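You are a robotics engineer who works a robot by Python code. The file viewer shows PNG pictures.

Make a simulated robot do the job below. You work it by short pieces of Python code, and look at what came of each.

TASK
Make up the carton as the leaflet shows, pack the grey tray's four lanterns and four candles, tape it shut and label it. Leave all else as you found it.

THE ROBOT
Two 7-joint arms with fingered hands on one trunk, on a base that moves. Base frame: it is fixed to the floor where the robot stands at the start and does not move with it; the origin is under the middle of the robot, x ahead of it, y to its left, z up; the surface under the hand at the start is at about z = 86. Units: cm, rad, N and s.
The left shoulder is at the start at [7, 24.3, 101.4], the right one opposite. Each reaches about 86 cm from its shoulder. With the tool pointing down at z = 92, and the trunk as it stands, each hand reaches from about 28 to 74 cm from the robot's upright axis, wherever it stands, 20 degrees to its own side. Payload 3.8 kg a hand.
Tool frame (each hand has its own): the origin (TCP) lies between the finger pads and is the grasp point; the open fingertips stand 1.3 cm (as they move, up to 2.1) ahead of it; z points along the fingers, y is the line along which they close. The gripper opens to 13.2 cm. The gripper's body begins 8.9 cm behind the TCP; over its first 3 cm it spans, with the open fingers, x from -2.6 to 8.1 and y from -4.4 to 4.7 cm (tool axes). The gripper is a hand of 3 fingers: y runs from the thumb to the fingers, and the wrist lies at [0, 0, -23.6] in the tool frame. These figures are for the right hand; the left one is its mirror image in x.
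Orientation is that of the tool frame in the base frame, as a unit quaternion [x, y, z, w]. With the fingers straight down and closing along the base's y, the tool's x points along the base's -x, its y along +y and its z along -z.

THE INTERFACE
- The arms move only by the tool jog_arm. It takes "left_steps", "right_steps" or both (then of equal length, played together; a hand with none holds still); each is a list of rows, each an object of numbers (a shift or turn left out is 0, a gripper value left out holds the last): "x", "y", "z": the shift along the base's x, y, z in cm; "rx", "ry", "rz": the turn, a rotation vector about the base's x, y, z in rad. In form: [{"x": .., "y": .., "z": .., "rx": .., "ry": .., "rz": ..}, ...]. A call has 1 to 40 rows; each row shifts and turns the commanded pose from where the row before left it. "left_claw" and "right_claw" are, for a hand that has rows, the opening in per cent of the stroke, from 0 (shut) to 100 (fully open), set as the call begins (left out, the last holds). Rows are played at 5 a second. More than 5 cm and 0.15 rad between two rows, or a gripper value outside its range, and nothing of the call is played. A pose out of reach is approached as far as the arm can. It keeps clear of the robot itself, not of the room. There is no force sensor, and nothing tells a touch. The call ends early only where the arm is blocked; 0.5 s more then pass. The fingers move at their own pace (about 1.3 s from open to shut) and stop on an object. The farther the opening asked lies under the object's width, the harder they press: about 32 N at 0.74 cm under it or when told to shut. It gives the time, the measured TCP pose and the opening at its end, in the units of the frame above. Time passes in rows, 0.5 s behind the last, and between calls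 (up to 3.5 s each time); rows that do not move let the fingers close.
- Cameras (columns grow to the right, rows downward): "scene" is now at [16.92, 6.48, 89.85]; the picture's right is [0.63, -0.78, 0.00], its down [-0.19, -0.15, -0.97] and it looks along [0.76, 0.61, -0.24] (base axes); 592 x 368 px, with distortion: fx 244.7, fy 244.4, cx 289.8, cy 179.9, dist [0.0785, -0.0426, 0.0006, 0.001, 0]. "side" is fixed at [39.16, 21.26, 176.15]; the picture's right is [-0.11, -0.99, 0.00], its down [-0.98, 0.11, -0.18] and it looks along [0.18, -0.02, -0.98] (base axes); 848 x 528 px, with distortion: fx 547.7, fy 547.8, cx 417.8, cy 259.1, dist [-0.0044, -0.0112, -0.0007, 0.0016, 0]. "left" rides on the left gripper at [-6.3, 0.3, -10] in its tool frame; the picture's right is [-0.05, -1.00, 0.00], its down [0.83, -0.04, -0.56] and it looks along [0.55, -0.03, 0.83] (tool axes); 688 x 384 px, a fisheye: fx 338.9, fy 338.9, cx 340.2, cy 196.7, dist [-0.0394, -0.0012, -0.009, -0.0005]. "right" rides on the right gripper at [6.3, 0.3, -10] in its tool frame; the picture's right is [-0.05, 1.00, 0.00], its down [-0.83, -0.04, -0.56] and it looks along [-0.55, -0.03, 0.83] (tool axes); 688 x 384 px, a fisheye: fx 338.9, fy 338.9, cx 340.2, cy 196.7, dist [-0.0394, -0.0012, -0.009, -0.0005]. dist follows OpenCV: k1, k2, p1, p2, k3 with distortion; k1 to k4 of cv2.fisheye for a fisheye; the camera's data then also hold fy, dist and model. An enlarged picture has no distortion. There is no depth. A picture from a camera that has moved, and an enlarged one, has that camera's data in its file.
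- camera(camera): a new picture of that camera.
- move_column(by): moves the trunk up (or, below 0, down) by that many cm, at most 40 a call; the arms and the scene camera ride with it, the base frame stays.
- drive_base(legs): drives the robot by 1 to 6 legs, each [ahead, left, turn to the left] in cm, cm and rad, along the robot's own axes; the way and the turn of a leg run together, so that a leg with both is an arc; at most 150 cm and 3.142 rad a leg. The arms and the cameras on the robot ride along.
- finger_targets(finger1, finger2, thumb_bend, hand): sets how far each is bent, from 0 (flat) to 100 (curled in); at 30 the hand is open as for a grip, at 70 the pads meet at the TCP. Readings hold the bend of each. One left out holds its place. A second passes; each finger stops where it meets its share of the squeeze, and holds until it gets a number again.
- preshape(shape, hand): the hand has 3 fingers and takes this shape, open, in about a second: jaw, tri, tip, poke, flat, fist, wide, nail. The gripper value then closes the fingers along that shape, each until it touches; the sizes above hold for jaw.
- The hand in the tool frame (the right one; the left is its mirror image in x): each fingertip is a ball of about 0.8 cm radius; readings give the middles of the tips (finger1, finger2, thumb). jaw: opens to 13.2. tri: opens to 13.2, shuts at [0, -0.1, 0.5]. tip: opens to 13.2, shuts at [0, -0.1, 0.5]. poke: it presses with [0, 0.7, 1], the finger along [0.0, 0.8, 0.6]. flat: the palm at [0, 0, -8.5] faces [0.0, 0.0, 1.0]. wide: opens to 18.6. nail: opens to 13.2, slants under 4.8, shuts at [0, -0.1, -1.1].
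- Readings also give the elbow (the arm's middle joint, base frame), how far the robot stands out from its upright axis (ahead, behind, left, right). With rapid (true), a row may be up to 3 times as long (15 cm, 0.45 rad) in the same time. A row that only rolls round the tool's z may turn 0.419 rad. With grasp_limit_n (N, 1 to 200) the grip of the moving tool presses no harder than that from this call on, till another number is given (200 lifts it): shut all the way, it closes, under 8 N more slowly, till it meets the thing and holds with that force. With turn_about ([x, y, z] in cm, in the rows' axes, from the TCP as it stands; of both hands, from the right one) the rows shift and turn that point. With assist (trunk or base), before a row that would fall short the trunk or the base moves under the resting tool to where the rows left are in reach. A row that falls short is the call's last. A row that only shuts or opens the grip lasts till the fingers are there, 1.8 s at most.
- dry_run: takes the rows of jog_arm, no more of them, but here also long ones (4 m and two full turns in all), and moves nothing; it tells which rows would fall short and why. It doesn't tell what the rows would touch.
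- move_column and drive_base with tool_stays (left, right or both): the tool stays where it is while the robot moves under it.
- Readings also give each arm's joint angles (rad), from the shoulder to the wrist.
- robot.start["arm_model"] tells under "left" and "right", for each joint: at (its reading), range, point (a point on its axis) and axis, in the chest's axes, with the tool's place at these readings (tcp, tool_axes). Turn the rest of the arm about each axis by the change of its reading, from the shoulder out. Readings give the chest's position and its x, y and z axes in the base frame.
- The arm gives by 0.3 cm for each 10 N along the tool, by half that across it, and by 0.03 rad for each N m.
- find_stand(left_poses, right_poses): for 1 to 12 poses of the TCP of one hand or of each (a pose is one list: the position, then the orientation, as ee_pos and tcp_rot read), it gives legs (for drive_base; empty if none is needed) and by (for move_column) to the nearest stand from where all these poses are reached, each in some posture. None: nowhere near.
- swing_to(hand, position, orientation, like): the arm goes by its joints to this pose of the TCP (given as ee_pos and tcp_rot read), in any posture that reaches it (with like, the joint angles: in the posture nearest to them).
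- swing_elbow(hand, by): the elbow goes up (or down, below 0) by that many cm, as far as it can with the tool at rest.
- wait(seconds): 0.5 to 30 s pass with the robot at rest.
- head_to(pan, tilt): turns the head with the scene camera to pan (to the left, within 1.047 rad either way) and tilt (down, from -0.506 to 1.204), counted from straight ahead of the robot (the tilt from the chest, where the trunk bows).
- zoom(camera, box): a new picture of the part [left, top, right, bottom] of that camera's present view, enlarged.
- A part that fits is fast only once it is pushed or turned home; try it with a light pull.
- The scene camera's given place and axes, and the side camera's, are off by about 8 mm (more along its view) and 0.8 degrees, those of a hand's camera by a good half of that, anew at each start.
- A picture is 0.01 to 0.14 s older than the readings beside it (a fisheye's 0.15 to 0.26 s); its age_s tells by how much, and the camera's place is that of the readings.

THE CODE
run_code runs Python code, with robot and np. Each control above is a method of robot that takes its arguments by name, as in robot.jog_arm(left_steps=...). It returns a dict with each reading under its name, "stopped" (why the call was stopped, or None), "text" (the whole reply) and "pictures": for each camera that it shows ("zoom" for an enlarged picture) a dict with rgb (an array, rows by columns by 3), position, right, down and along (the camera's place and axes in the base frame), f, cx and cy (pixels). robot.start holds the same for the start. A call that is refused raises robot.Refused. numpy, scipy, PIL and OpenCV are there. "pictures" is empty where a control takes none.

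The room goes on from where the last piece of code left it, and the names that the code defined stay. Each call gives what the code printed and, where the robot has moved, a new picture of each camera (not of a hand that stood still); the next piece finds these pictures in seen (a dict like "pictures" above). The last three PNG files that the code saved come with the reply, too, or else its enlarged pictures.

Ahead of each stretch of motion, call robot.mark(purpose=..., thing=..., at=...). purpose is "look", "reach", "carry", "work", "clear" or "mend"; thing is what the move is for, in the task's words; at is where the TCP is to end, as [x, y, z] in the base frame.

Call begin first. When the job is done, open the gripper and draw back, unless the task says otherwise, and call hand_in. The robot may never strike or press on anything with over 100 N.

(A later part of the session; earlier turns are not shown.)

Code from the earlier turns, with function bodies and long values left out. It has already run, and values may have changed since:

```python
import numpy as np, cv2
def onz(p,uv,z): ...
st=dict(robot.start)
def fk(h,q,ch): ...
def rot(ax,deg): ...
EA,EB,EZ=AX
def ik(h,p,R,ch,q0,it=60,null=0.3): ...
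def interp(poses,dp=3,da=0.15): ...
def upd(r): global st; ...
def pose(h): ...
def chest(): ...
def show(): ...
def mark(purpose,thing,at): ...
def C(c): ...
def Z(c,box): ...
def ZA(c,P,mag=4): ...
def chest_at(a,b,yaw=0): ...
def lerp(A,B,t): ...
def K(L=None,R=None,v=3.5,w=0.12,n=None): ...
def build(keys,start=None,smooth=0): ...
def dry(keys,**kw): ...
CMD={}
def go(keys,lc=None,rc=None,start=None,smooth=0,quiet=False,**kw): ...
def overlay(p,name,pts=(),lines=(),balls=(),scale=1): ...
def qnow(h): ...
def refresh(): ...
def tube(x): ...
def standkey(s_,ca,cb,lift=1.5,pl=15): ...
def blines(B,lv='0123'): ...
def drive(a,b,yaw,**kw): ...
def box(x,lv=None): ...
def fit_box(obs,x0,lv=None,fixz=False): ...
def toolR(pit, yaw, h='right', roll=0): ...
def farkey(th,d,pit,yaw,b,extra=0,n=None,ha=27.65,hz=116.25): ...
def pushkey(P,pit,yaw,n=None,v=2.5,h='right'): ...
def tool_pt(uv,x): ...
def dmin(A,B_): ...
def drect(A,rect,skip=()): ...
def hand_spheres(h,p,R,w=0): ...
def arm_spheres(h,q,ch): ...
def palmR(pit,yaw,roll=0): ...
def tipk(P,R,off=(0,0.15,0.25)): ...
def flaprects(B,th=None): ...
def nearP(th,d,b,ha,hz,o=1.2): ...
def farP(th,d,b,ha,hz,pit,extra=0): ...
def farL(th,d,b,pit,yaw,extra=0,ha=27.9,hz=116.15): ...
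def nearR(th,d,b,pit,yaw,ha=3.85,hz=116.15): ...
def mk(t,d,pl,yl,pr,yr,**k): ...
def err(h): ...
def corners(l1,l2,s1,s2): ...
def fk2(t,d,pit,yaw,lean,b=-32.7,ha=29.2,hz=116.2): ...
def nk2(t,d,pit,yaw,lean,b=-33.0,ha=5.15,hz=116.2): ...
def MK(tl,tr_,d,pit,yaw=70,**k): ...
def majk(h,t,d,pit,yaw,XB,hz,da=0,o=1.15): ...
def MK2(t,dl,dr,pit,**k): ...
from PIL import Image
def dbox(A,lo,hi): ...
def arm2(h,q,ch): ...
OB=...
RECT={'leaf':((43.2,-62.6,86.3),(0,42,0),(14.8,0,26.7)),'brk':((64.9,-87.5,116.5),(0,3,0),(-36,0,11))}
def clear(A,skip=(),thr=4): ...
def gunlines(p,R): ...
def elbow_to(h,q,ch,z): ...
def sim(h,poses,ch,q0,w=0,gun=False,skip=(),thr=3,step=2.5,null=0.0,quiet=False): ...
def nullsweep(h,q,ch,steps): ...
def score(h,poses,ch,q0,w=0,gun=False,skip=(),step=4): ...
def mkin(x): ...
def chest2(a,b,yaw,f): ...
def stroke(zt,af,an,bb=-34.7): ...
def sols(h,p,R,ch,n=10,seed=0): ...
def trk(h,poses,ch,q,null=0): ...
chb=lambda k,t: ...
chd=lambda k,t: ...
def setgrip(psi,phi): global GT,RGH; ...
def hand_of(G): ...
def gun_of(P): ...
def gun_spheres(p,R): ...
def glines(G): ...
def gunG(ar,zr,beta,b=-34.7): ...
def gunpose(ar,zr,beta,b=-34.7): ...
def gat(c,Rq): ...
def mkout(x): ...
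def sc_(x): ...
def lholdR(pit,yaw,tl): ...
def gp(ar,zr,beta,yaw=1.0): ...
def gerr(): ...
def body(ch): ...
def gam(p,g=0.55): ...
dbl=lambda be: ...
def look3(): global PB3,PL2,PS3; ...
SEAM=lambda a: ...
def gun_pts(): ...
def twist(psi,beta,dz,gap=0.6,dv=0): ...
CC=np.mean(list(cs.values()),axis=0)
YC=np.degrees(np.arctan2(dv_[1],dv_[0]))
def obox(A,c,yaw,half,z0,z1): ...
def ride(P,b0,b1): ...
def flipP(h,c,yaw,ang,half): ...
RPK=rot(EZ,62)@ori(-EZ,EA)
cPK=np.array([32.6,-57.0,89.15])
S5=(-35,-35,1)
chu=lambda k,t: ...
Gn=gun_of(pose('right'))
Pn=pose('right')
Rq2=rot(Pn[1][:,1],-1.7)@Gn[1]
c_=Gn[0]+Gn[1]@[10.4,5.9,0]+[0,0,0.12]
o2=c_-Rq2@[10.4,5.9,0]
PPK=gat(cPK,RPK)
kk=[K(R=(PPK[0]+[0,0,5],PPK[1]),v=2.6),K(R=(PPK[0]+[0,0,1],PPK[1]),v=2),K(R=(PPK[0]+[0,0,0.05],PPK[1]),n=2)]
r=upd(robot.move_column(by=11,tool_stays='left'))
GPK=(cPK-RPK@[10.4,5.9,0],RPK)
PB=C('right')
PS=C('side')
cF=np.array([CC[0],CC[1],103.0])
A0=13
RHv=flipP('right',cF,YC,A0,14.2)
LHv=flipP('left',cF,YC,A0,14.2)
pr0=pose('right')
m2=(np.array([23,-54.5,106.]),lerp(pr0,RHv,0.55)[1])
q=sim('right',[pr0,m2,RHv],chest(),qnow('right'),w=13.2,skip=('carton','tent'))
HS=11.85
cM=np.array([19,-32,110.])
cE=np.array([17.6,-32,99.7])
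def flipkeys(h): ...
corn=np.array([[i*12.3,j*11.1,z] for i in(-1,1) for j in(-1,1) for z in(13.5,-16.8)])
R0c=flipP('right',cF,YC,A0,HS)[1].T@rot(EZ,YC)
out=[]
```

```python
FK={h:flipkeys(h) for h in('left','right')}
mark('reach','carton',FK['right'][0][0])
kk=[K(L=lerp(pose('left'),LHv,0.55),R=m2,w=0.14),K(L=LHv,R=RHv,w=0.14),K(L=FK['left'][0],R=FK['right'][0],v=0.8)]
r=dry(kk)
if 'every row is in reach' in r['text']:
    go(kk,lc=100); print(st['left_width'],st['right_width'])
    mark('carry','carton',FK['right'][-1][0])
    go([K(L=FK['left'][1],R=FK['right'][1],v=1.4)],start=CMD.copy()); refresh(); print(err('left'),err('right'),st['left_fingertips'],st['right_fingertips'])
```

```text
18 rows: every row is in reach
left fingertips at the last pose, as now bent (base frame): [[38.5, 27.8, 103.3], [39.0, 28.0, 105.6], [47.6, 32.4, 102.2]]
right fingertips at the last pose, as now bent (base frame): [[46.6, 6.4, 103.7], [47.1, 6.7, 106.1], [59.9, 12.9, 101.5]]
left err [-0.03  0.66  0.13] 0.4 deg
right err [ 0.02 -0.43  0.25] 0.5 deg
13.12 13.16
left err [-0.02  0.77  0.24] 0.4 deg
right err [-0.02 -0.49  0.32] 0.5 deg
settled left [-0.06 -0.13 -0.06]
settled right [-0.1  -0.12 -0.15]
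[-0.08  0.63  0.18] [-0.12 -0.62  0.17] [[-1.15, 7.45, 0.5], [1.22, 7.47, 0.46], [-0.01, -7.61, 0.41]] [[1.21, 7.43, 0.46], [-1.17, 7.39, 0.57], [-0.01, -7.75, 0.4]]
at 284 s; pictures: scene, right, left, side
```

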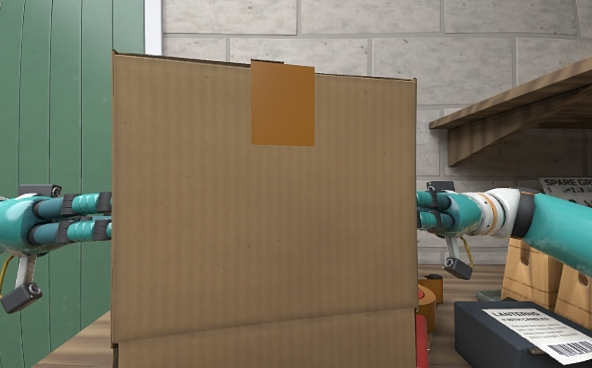

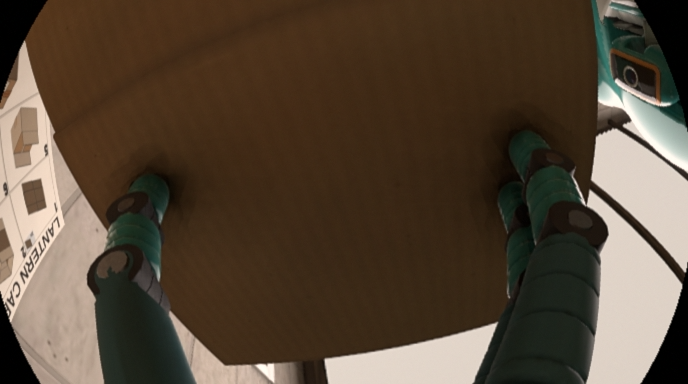

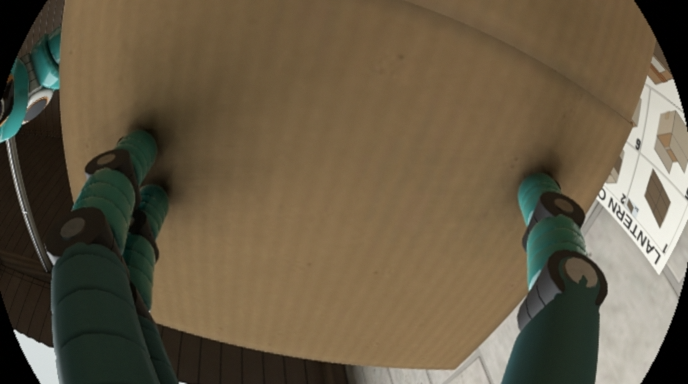

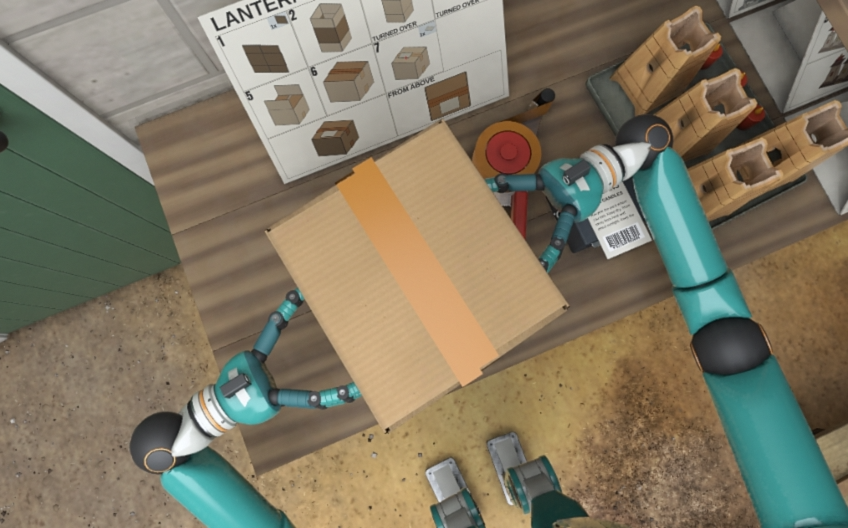

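```python
kk=[K(L=l,R=r_,v=2.2,w=0.13) for l,r_ in zip(FK['left'][2:-1],FK['right'][2:-1])]
r=dry(kk,start=CMD.copy())
if 'every row is in reach' in r['text']:
    go(kk,start=CMD.copy(),smooth=1); refresh(); print(err('left'),err('right')); show()
```

```text
28 rows: every row is in reach
left fingertips at the last pose, as now bent (base frame): [[53.4, 35.5, 103.6], [52.8, 35.4, 101.2], [39.0, 31.5, 105.7]]
right fingertips at the last pose, as now bent (base frame): [[59.7, 13.7, 103.4], [59.2, 13.6, 101.1], [45.5, 9.5, 105.6]]
left err [0.03 0.86 0.82] 0.4 deg
right err [ 0.15 -0.42  0.22] 0.4 deg
settled left [ 0.   -0.15 -0.03]
settled right [ 0.29 -0.09  0.16]
[0.04 0.71 0.79] [ 0.44 -0.51  0.38]
left [ 17.64 -19.44 104.49] z [ 0.01 -1.    0.  ] y [ 0.98  0.01 -0.22] w 13.2 q [ 0.8   0.48  0.12  1.13  1.97 -1.65  0.52] elb [-11.34   0.66  98.16]
right [ 18.04 -44.36 104.08] z [-0.    1.   -0.01] y [ 0.97 -0.   -0.23] w 13.18 q [ 0.85  0.75 -0.5   1.25  2.47 -1.2   0.34] elb [-10.55 -76.71 102.57]
base [-35.24 -35.53   0.46] trunk [-48.2, 0.0] t 289.7
at 290 s; pictures: scene, right, left, side
```

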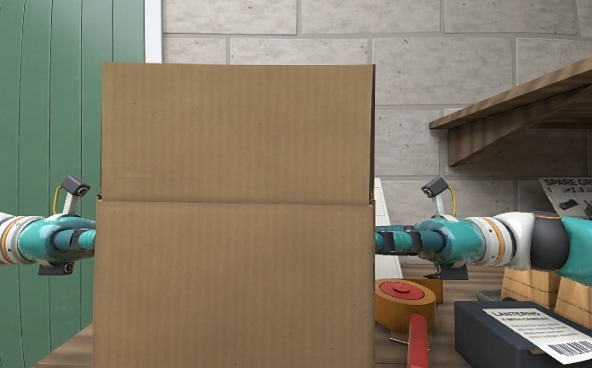

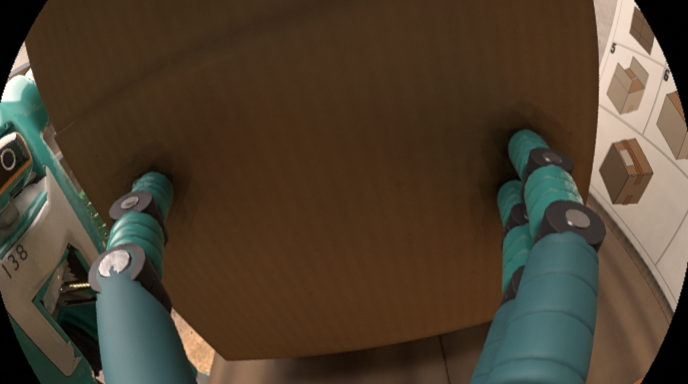

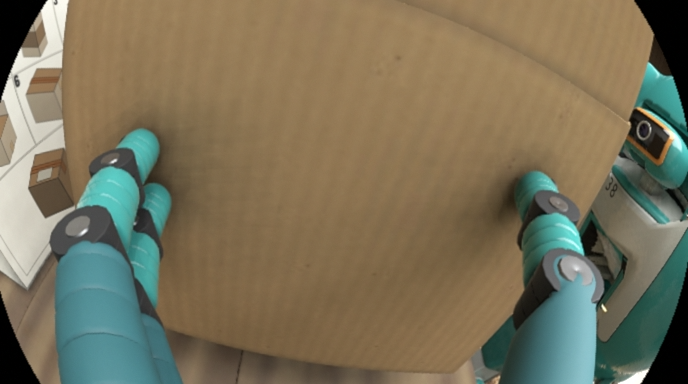

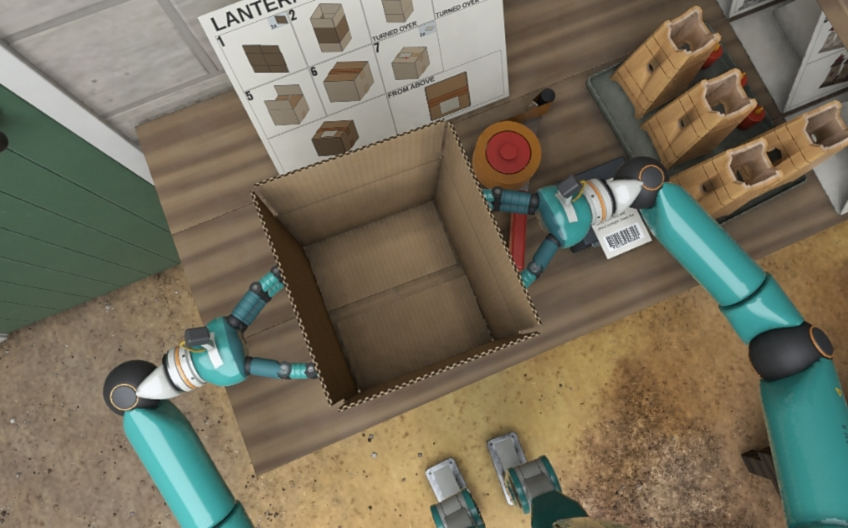

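```python
tl_=(CMD['left'][0]-[0,0,4.85],CMD['left'][1]); tr_=(CMD['right'][0]-[0,0,4.6],CMD['right'][1])
go([K(L=(tl_[0]+[0,0,1],tl_[1]),R=(tr_[0]+[0,0,1],tr_[1]),v=1.9),K(L=tl_,R=tr_,n=2)],start=CMD.copy()); refresh(); show()
PB=Z('right',[180,290,520,384]); gam(PB,0.7).save('a.png'); PL=Z('left',[150,290,520,384]); gam(PL,0.7).save('b.png')
```

```text
left err [0.04 0.71 0.46] 0.3 deg
right err [-0.06 -0.57  0.17] 0.5 deg
settled right [0.27 0.   0.07]
left [ 17.6  -19.43  99.24] z [ 0. -1. -0.] y [ 0.98  0.01 -0.22] w 13.19 q [ 0.78  0.45  0.11  1.01  1.94 -1.67  0.38] elb [-11.9  -0.   97.7]
right [ 17.82 -44.41  99.34] z [ 0.    1.   -0.01] y [ 0.97 -0.   -0.23] w 13.08 q [ 0.81  0.69 -0.5   1.17  2.45 -1.24  0.25] elb [-11.45 -75.61 100.8 ]
base [-35.24 -35.53   0.46] trunk [-48.2, 0.0] t 291.1
at 291 s; pictures: scene, right, left, side, a.png, b.png
```

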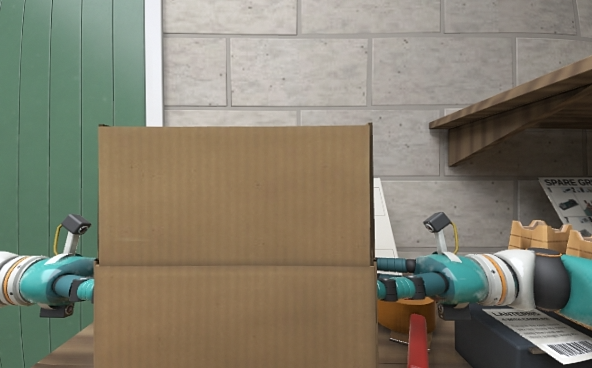

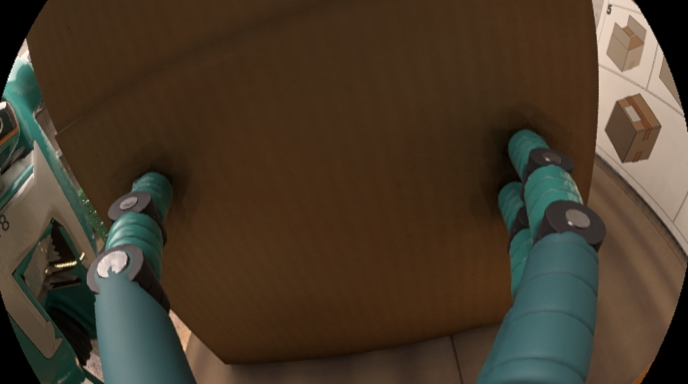

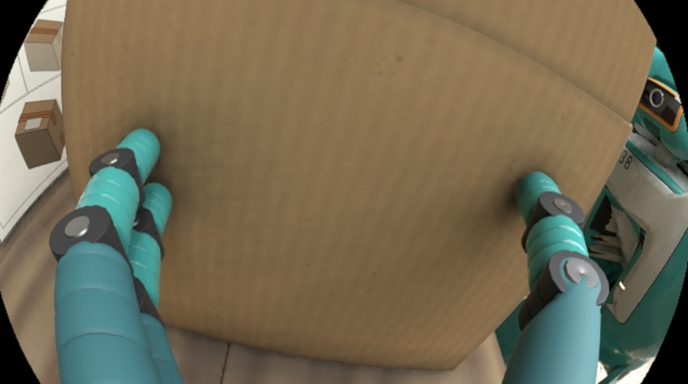

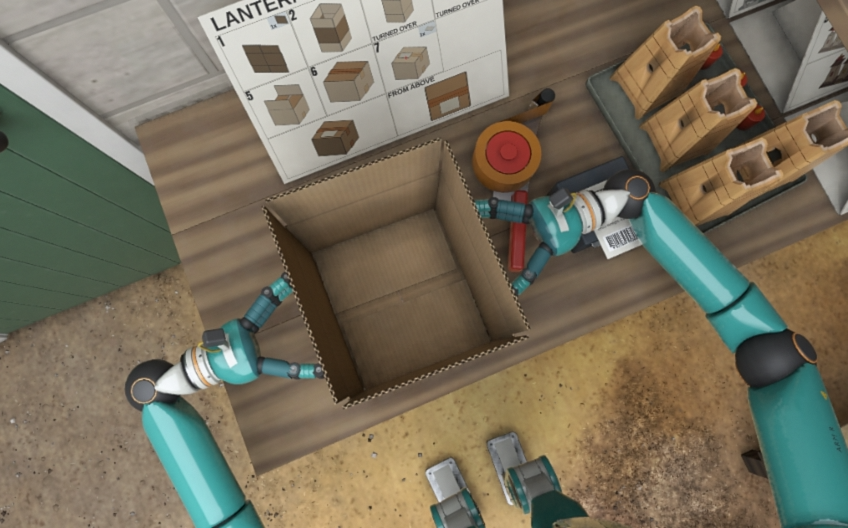

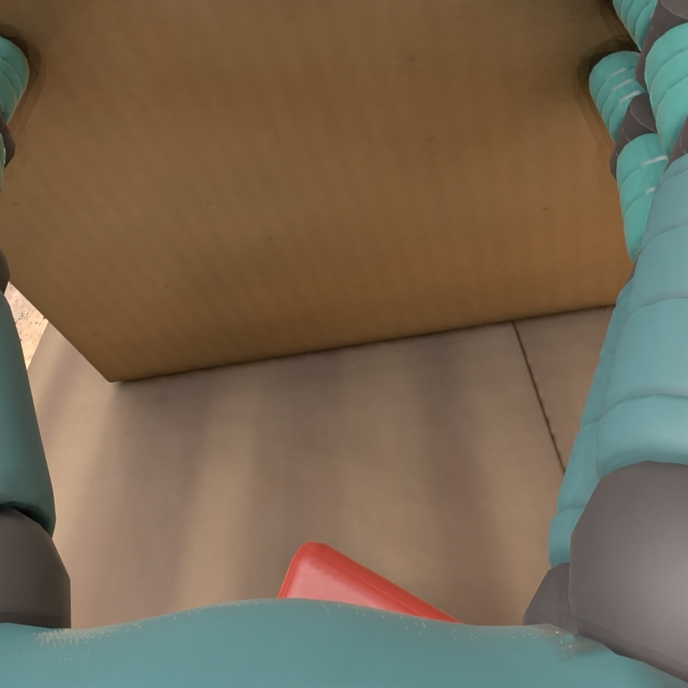

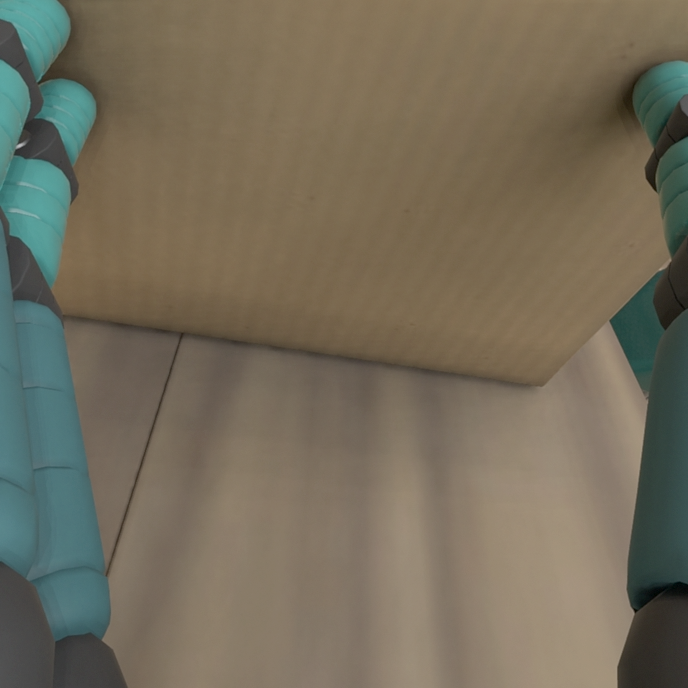

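```python
TS1=Z('side',[570,0,848,173]); Image.fromarray(TS1['rgb']).resize((1272,790),Image.BICUBIC).save('a.png')
TS2=Z('side',[620,85,848,255]); Image.fromarray(TS2['rgb']).resize((1272,790),Image.BICUBIC).save('b.png')
TS3=Z('side',[670,20,790,140]); gam(TS3,0.8).resize((1272,790),Image.BICUBIC).save('c.png')
```

```text
at 291 s; pictures: a.png, b.png, c.png
```

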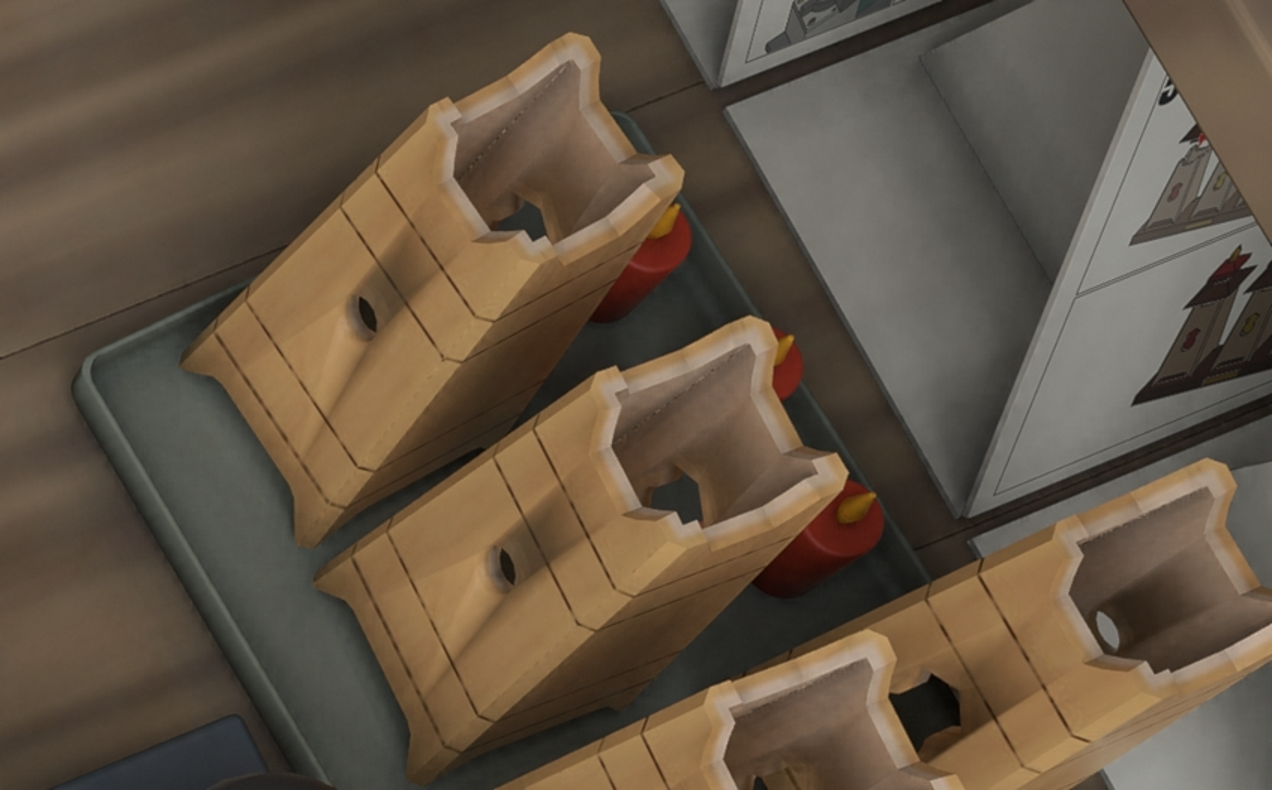

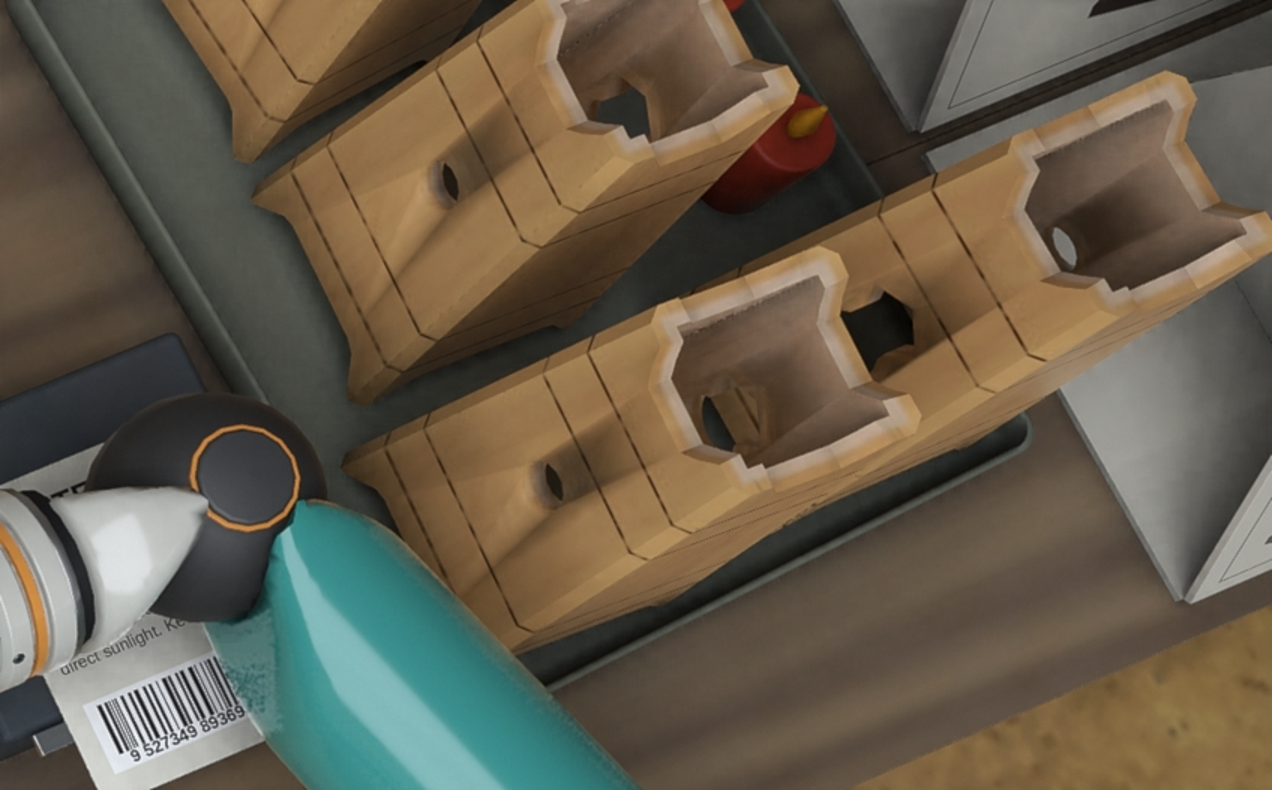

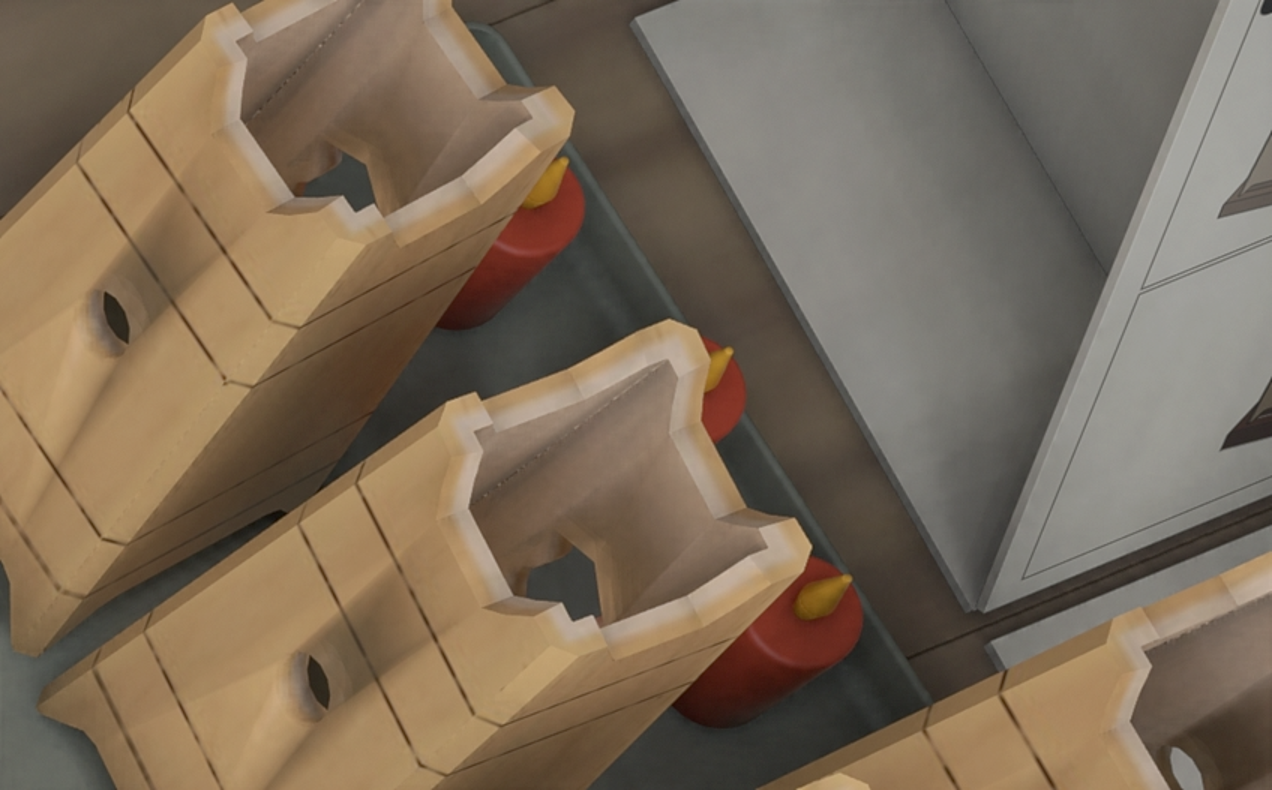

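```python
def oz(p,uv,z,s=1.5): return onz(p,(uv[0]/s,uv[1]/s),z)
print('far base',[oz(TS1,u,86.7) for u in((182,362),(303,547))],'mid base',[oz(TS1,u,86.7) for u in((315,584),(420,785),(622,710))])
print('nearL base',[oz(TS2,u,86.7) for u in((344,467),(655,606))],'nearR',oz(TS2,(955,449),86.7))
for nm,p,U in (('far',TS1,((428,102),(587,31),(686,172),(536,256))),('mid',TS1,((594,372),(767,313),(851,470),(686,545))),('nL',TS2,((653,303),(838,245),(923,414),(745,495))),('nR',TS2,((1008,133),(1183,68),(1280,233),(1110,310)))):
    Q=np.array([oz(p,u,103.7) for u in U]); d=(Q[0]-Q[3]+Q[1]-Q[2])/2; e=(Q[0]-Q[1]+Q[3]-Q[2])/2
    print(nm,Q.mean(0),'a-size %.2f b-size %.2f'%(np.linalg.norm(d),np.linalg.norm(e)),'yaw %.1f %.1f'%(np.degrees(np.arctan2(d[1],d[0])),np.degrees(np.arctan2(-e[0],e[1]))))
print('candle flames (tip)',[oz(TS3,u,94) for u in((567,158),(730,348),(850,577))])
print('candle3 top centre',[oz(TS3,(805,612),z) for z in(91,91.5,92)],'edge',[oz(TS3,u,91.5) for u in((862,615),(812,668))],'bottom edge',oz(TS3,(727,727),86.7))
print('tray',[oz(TS1,u,88.2) for u in((78,372),(622,112),(925,575))],oz(TS2,(1030,440),88.2))
print('stands',[oz(TS1,u,86.4) for u in((725,107),(960,518),(715,87),(970,540))],oz(TS2,(1185,602),86.4))
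```

```text
far base [array([ 39.96, -80.82,  86.7 ]), array([ 31.19, -81.8 ,  86.7 ])] mid base [array([ 29.64, -81.56,  86.7 ]), array([ 20.82, -81.66,  86.7 ]), array([ 20.61, -90.22,  86.7 ])]
nearL base [array([ 18.91, -79.99,  86.7 ]), array([  9.85, -88.22,  86.7 ])] nearR [  11.   -101.43   86.7 ]
far [ 36.28 -86.03 103.7 ] a-size 6.01 b-size 5.98 yaw 6.7 5.7
mid [ 25.43 -86.33 103.7 ] a-size 6.06 b-size 6.08 yaw -0.5 0.2
nL [ 14.61 -84.6  103.7 ] a-size 6.10 b-size 6.18 yaw -2.4 -1.1
nR [ 15.59 -97.54 103.7 ] a-size 6.05 b-size 6.11 yaw 0.3 0.4
candle flames (tip) [array([ 36.15, -96.37,  94.  ]), array([ 29.98, -97.73,  94.  ]), array([ 23.41, -97.57,  94.  ])]
candle3 top centre [array([ 23.57, -98.48,  91.  ]), array([ 23.48, -98.08,  91.5 ]), array([ 23.39, -97.68,  92.  ])] edge [array([ 22.86, -99.39,  91.5 ]), array([ 22.07, -97.52,  91.5 ])] bottom edge [ 22.26 -98.39  86.7 ]
tray [array([ 40.54, -76.05,  88.2 ]), array([  42.55, -100.78,   88.2 ]), array([  20.88, -102.49,   88.2 ])] [  10.21 -102.96   88.2 ]
stands [array([  41.91, -106.2 ,   86.4 ]), array([  22.73, -106.38,   86.4 ]), array([  42.85, -106.24,   86.4 ]), array([  21.78, -106.3 ,   86.4 ])] [   2.63 -106.68   86.4 ]
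at 291 s; pictures: none, as the robot has not moved
```

```python
LAN={'far':(36.1,-85.8,86.6,6.2),'mid':(25.3,-86.1,86.6,0),'nL':(14.5,-84.4,86.6,-1.8),'nR':(15.5,-97.3,86.6,0.3)}
CAN={'c1':(36.2,-96.7,86.6),'c2':(30,-98,86.6),'c3':(23.45,-97.9,86.6)}
CT=dict(c=np.array([17.7,-31.9]),yaw=0.0)
BOX={'shelf':OB['shelf'],'block':OB['block'],'gun':OB['gun'],'wall':OB['wall'],'stands':((0,-140,86),(63,-106.2,114)),'bench':((0.4,-200,80),(63,-0.5,86.2)),
     'rimL':((9,-76.9,86),(41,-75.8,88.2)),'rimR':((9.5,-103.2,86),(42.5,-101,88.2))}
def carton_rects(top=116.5):
    Rz=rot(EZ,CT['yaw']); c=np.r_[CT['c'],86.2]; h=np.array([0,0,top-86.2]); P={k:c+Rz@[i*11.95,j*10.9,0] for k,(i,j) in dict(NL=(-1,1),FL=(1,1),FR=(1,-1),NR=(-1,-1)).items()}
    return {'w'+n:(P[a],P[b]-P[a],h) for n,a,b in(('N','NL','NR'),('F','FL','FR'),('L','NL','FL'),('R','NR','FR'))}
def dists(c,r_,skip=()):
    o={}
    for k,(lo,hi) in BOX.items():
        if k not in skip: o[k]=np.linalg.norm(np.maximum(0,np.maximum(np.array(lo)-c,c-np.array(hi))),axis=1)-r_
    for k,(p0,u,v) in {**RECT,**CR_}.items():
        if k in skip: continue
        p0=np.array(p0,float);u=np.array(u,float);v=np.array(v,float); d=c-p0; s_=np.clip(d@u/(u@u),0,1); t=np.clip(d@v/(v@v),0,1)
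        o[k]=np.linalg.norm(d-s_[:,None]*u-t[:,None]*v,axis=1)-r_-0.18
    for k,(a,b,z,yw_) in LAN.items():
        if k in skip: continue
        d=(c-[a,b,z])@rot(EZ,yw_); hf=4.5-1.47*np.clip(d[:,2]/17.5,0,1); e=np.c_[np.abs(d[:,0])-hf,np.abs(d[:,1])-hf,d[:,2]-17.5]
        o[k]=np.linalg.norm(np.maximum(e,0),axis=1)+np.minimum(e.max(1),0)-r_
    for k,(a,b,z) in CAN.items():
        if k in skip: continue
        d=c-[a,b,z]; rr=np.hypot(d[:,0],d[:,1]); o[k]=np.minimum(np.hypot(np.maximum(rr-1.5,0),np.maximum(d[:,2]-5.1,0)),np.hypot(np.maximum(rr-0.5,0),np.maximum(d[:,2]-7.3,0)))-r_
    return o
CR_=carton_rects()
def arm3(h,q,ch):
    pts=fk(h,q,ch)[2]
    return [(pts[5]+(pts[3]-pts[5])*t,3.7+0.6*t,'fore') for t in np.linspace(0.08,0.85,9)]+[(pts[3],5.0,'elbow')]+[(pts[3]+(pts[1]-pts[3])*t,5.0,'upper') for t in (0.25,0.5,0.75)]
LPTS=np.array([[(4.5-1.47*z/17.5)*i,(4.5-1.47*z/17.5)*j,z] for z in np.linspace(0,17.5,9) for i in(-1,0,1) for j in(-1,0,1) if i or j])
CPTS=np.array([[1.5*np.cos(t),1.5*np.sin(t),z] for z in(0,2.5,5) for t in np.arange(6)*np.pi/3])
def sim2(poses,ch,q0,w,held=None,skip=(),h='right',step=3,thr=2.0,quiet=False,da=0.15):
    q=np.array(q0); tot=(9,); mmin=9; emax=0; Q=[]
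    for A,B_ in zip(poses[:-1],poses[1:]):
        worst={}; me=0; mm=9
        for p,R in interp([A,B_],dp=step,da=da)[1:]:
            q,e,m=ik(h,p,R,ch,q,it=5,null=0); me=max(me,e); mm=min(mm,m); Q.append(q)
            S=hand_spheres(h,p,R,w)+arm3(h,q,ch); c=np.array([x[0] for x in S]); r_=np.array([x[1] for x in S]); nm=[x[2] for x in S]
            if held is not None: c=np.vstack([c,p+held@R.T]); r_=np.r_[r_,np.zeros(len(held))]; nm+=['load']*len(held)
            for k,d in dists(c,r_,skip).items():
                i=d.argmin()
                if d[i]<thr and (k not in worst or d[i]<worst[k][0]): worst[k]=(round(float(d[i]),1),nm[i])
                if d[i]<tot[0]: tot=(float(d[i]),k,nm[i])
        mmin=min(mmin,mm); emax=max(emax,me)
        if not quiet: print(h[0],np.round(B_[0],1),'q',np.round(q,2),'err %.1f marg %.2f'%(me,mm),'elb',np.round(fk(h,q,ch)[2][3]),worst)
    return q,tot,mmin,emax
def hold_pts(P,c,yaw,pts): return (np.array(c)+pts@rot(EZ,yaw).T-P[0])@P[1]
def best_posture(P,ch,w,skip=(),seeds=([1.5,1.3,-0.8,1.5,1.6,-1.4,0],[2.4,1.0,-1.6,1.5,1.8,-1.0,0.])):
    out=[]
    for s_ in seeds:
        q,e,m=ik('right',*P,ch,s_,it=40)
        if e>0.3: continue
        for qq in [q]+nullsweep('right',q,ch,14)[1::2]+nullsweep('right',q,ch,-14)[1::2]:
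            S=arm3('right',qq,ch); d=dists(np.array([x[0] for x in S]),np.array([x[1] for x in S]),skip); k=min(d,key=lambda k:d[k].min())
            out.append((round(float(d[k].min()),1),k,np.round(qq,2).tolist(),np.round(fk('right',qq,ch)[2][3]).tolist()))
    return sorted(out)[::-1]
for SP in ((-28,-46,28),(-26,-40,30),(-25,-50,20)):
    ch=chest_at(*SP); print('==',SP,'shoulder',fk('right',qnow('right'),ch)[2][1],'head',ch[0]+ch[1]@[24,0,-6])
    for nm,P in dict(c1=([36.2,-96.7,91.3],toolR(72,0)),c3=([23.45,-97.9,91.3],toolR(86,0)),NR=([12.95,-36.6,92.6],toolR(87,90)),FR=([22.45,-36.6,92.6],toolR(87,90)),NL=([12.95,-27.2,92.6],toolR(72,90)),FL=([22.45,-27.2,92.6],toolR(72,90))).items():
        o=best_posture((np.array(P[0]),P[1]),ch,3); print(nm,o[0] if o else None,'ok elbows z',sorted(set(x[3][2] for x in o if x[0]>0.5)))
```

```text
== (-28, -46, 28) shoulder [-15.12 -66.04 118.4 ] head [ -9.13 -35.6  109.27]
c1 (6.0, 'stands', [-0.21, 1.75, -0.12, 1.2, 1.92, -0.92, 1.58], [0.0, -94.0, 123.0]) ok elbows z [123.0, 124.0, 125.0, 126.0, 127.0, 128.0]
c3 (5.2, 'stands', [1.06, 2.11, -1.71, 1.53, 2.15, -0.9, 1.5], [-3.0, -94.0, 130.0]) ok elbows z [121.0, 123.0, 125.0, 126.0, 127.0, 128.0, 129.0, 130.0, 131.0, 132.0, 133.0, 134.0]
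NR (-0.2, 'wR', [2.29, 0.72, -2.37, 1.96, 2.14, -0.61, 1.59], [11.0, -57.0, 139.0]) ok elbows z []
FR (-0.6, 'wR', [2.17, 0.76, -2.37, 1.64, 2.3, -0.75, 1.23], [13.0, -59.0, 136.0]) ok elbows z []
NL (1.1, 'wR', [2.21, 0.66, -2.28, 1.86, 2.07, -0.41, 1.66], [12.0, -55.0, 136.0]) ok elbows z [135.0, 136.0]
FL (-0.1, 'wR', [2.07, 0.71, -2.23, 1.54, 2.34, -0.58, 1.21], [14.0, -57.0, 133.0]) ok elbows z []
== (-26, -40, 30) shoulder [-12.43 -59.58 118.4 ] head [ -7.51 -28.95 109.27]
c1 (3.3, 'shelf', [0.39, 1.94, -1.19, 1.11, 2.59, -0.74, 1.12], [5.0, -86.0, 127.0]) ok elbows z [127.0]
c3 (5.5, 'stands', [1.54, 2.21, -2.18, 1.37, 2.12, -0.98, 1.31], [-3.0, -89.0, 128.0]) ok elbows z [122.0, 124.0, 126.0, 127.0, 128.0, 129.0, 130.0, 131.0, 132.0, 133.0, 134.0]
NR (-0.1, 'wR', [2.33, 0.91, -2.44, 2.21, 1.87, -0.58, 1.79], [14.0, -56.0, 140.0]) ok elbows z []
FR (-0.4, 'wR', [2.22, 0.97, -2.43, 1.9, 2.1, -0.7, 1.36], [16.0, -58.0, 137.0]) ok elbows z []
NL (1.6, 'wR', [2.26, 0.83, -2.36, 2.12, 1.71, -0.35, 1.98], [14.0, -53.0, 138.0]) ok elbows z [136.0, 138.0]
FL (0.6, 'wR', [2.13, 0.91, -2.31, 1.82, 2.15, -0.49, 1.35], [17.0, -56.0, 135.0]) ok elbows z [135.0]
== (-25, -50, 20) shoulder [-15.03 -71.64 118.4 ] head [ -4.87 -42.33 109.27]
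c1 (5.4, 'stands', [0.82, 1.78, -1.11, 1.43, 1.81, -0.87, 1.8], [1.0, -99.0, 124.0]) ok elbows z [113.0, 115.0, 118.0, 120.0, 121.0, 122.0, 123.0, 124.0, 125.0, 126.0, 127.0, 128.0, 129.0]
c3 (4.8, 'stands', [0.19, 2.06, -0.72, 1.68, 2.08, -0.87, 1.71], [-3.0, -99.0, 131.0]) ok elbows z [126.0, 127.0, 128.0, 129.0, 130.0, 131.0, 132.0, 133.0, 134.0]
NR (-0.3, 'wR', [2.32, 0.45, -2.27, 1.79, 2.32, -0.63, 1.5], [9.0, -58.0, 138.0]) ok elbows z []
FR (-0.8, 'wR', [2.18, 0.48, -2.29, 1.47, 2.44, -0.79, 1.19], [12.0, -59.0, 134.0]) ok elbows z []
NL (0.6, 'wR', [2.23, 0.39, -2.18, 1.67, 2.26, -0.45, 1.55], [10.0, -56.0, 135.0]) ok elbows z [135.0]
FL (-0.5, 'wR', [2.08, 0.43, -2.16, 1.34, 2.45, -0.64, 1.17], [13.0, -58.0, 131.0]) ok elbows z []
at 291 s; pictures: none, as the robot has not moved
```

```python
import inspect
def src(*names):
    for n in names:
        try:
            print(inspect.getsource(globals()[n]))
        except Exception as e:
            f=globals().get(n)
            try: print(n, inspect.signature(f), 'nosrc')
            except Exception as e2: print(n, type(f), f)
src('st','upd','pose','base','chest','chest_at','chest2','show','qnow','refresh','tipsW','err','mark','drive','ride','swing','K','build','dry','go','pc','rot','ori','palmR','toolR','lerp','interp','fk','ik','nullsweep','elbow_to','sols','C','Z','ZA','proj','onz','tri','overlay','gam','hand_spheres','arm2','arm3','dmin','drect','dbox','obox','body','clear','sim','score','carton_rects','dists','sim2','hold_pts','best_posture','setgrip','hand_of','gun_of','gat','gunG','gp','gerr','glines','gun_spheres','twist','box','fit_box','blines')
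```

```text
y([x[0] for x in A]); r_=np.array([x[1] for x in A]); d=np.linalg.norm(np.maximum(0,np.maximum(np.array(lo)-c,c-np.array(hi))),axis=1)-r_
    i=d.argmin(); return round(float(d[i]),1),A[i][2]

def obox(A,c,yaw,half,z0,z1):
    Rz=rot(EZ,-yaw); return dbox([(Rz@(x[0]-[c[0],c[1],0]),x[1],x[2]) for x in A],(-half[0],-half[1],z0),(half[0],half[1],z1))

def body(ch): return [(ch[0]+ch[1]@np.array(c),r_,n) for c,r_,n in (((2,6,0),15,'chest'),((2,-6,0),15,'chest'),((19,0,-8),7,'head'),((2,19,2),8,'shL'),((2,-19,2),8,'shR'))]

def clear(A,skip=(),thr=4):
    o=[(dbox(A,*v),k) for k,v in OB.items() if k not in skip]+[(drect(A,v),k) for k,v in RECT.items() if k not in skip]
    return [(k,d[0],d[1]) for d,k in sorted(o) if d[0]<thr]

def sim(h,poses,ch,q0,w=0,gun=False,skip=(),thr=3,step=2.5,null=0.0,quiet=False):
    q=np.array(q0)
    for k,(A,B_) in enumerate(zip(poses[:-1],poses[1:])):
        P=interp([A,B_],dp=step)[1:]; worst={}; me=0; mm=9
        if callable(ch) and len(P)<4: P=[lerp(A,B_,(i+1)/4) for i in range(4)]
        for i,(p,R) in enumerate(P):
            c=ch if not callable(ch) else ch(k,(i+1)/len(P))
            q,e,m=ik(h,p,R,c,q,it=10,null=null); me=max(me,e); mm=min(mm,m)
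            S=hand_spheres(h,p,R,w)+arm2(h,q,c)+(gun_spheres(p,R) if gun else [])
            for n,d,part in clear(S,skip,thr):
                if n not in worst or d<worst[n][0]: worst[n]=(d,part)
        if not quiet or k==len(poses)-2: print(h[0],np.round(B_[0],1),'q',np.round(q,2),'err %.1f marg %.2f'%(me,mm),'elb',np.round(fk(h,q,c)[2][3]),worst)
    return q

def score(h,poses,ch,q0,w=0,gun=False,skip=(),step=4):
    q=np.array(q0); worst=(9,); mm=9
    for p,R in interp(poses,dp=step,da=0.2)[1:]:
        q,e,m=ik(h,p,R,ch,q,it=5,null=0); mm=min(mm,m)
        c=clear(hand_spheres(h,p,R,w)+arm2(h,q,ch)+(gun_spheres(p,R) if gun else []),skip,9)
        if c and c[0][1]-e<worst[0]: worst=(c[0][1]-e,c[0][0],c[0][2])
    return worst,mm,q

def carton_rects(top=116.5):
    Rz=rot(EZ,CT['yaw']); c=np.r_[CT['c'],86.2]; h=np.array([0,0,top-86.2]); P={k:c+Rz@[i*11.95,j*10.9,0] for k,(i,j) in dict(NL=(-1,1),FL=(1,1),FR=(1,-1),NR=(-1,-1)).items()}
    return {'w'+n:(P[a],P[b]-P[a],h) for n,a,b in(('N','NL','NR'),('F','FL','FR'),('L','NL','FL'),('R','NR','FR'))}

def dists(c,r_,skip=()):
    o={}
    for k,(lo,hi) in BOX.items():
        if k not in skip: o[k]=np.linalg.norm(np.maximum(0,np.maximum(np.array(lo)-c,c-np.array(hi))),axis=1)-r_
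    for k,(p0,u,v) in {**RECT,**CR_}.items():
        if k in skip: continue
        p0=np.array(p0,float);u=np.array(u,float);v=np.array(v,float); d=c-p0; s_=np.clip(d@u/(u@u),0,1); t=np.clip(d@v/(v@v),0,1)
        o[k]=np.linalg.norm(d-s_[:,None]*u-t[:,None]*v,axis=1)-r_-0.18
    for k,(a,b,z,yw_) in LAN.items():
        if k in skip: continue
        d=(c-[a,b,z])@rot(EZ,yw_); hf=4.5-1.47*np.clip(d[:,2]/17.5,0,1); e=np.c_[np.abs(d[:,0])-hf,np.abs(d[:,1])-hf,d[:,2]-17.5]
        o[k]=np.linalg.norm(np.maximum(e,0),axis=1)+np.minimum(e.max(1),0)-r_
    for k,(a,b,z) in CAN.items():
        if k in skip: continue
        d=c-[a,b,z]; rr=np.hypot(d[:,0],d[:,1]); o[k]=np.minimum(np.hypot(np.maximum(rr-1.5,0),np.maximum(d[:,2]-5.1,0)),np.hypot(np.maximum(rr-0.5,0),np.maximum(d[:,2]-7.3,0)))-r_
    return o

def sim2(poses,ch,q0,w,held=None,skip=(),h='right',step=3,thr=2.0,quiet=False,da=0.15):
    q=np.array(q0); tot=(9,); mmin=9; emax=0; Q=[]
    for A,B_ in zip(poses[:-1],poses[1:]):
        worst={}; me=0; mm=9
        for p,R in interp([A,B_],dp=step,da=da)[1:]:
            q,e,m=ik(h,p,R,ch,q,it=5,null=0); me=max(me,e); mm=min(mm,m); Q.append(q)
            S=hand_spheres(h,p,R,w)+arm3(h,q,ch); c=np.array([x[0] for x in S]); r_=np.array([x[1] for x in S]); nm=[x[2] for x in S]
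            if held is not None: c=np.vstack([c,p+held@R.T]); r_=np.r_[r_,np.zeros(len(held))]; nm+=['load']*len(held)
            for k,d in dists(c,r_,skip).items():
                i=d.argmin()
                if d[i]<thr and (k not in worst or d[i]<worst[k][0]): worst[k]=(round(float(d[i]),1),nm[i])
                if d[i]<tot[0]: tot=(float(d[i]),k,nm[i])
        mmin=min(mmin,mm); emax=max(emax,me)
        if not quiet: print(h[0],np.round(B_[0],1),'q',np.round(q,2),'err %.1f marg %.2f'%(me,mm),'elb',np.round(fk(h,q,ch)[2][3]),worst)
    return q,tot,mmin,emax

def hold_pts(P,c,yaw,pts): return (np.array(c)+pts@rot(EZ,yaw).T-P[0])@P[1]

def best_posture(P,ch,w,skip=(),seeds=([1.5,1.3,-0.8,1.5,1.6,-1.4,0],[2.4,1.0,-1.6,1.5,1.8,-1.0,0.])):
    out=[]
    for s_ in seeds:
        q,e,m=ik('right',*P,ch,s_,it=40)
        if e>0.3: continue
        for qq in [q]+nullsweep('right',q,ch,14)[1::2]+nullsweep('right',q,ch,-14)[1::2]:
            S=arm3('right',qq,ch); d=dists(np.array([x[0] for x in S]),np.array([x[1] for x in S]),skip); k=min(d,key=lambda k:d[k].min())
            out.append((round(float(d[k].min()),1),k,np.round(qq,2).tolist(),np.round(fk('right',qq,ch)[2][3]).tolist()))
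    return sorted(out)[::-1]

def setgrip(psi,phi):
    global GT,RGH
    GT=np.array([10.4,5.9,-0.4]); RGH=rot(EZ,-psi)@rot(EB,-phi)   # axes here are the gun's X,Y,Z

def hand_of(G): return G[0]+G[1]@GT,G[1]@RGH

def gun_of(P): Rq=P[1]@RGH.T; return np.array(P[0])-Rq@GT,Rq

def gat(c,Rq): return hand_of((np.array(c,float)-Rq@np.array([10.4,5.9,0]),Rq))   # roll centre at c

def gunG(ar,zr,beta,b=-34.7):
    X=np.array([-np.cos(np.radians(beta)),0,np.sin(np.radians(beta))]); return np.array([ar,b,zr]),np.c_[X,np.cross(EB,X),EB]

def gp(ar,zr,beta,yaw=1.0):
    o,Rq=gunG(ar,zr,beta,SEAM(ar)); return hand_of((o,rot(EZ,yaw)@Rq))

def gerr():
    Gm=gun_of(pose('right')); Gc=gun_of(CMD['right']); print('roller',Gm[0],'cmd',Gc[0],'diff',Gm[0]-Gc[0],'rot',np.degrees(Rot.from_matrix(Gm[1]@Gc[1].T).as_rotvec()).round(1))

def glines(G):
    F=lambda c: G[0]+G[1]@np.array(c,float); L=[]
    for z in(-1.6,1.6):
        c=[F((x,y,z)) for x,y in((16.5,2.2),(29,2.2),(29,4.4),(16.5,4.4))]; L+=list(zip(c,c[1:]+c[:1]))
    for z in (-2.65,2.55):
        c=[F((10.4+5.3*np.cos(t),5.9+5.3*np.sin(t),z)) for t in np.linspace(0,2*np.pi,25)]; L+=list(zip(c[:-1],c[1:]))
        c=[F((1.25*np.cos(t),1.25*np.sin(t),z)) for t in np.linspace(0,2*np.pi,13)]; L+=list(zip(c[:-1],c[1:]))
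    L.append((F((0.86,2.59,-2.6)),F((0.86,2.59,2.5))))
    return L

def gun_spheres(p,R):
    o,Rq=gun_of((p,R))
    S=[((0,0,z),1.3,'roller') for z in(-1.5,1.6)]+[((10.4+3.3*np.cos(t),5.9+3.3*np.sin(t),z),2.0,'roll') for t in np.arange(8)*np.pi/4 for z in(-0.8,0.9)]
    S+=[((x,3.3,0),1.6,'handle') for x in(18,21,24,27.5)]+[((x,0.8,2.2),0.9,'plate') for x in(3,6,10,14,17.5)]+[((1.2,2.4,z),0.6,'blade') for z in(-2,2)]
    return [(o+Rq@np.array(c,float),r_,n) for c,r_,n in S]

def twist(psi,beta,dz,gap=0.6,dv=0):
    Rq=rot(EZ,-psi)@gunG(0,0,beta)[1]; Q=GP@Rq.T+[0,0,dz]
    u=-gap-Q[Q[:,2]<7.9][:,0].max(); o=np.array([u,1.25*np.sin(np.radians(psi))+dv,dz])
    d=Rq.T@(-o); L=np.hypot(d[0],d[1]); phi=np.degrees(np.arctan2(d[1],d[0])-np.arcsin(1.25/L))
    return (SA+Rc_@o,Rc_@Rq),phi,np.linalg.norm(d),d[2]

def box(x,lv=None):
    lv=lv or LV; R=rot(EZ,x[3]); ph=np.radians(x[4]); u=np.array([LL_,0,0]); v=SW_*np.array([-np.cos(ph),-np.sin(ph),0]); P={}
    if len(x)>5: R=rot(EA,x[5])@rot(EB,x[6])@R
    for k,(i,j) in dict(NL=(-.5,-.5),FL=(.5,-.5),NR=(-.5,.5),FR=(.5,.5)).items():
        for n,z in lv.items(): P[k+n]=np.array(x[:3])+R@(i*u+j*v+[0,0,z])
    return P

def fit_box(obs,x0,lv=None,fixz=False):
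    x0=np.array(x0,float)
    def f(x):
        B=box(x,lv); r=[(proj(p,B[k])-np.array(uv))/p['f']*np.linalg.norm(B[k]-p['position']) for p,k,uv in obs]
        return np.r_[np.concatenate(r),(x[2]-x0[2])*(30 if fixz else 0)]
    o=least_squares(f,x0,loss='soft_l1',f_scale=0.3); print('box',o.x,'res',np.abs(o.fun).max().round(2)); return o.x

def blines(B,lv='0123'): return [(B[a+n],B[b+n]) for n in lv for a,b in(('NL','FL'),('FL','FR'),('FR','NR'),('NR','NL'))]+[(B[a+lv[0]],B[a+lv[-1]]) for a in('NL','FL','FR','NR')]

at 291 s; pictures: none, as the robot has not moved
```

```python
show()
ps=C('side'); Image.fromarray(ps['rgb']).save('a.png')
z1=ZA('side',(25,-90,95),3); gam(z1,0.7).save('b.png')
z2=ZA('side',(17.7,-32,100),2.5); gam(z2,0.7).save('c.png')
```

```text
left [ 17.6  -19.43  99.24] z [ 0. -1. -0.] y [ 0.98  0.01 -0.22] w 13.19 q [ 0.78  0.45  0.11  1.01  1.94 -1.67  0.38] elb [-11.9  -0.   97.7]
right [ 17.82 -44.41  99.34] z [ 0.    1.   -0.01] y [ 0.97 -0.   -0.23] w 13.08 q [ 0.81  0.69 -0.5   1.17  2.45 -1.24  0.25] elb [-11.45 -75.61 100.8 ]
base [-35.24 -35.53   0.46] trunk [-48.2, 0.0] t 291.1
at 291 s; pictures: a.png, b.png, c.png
```

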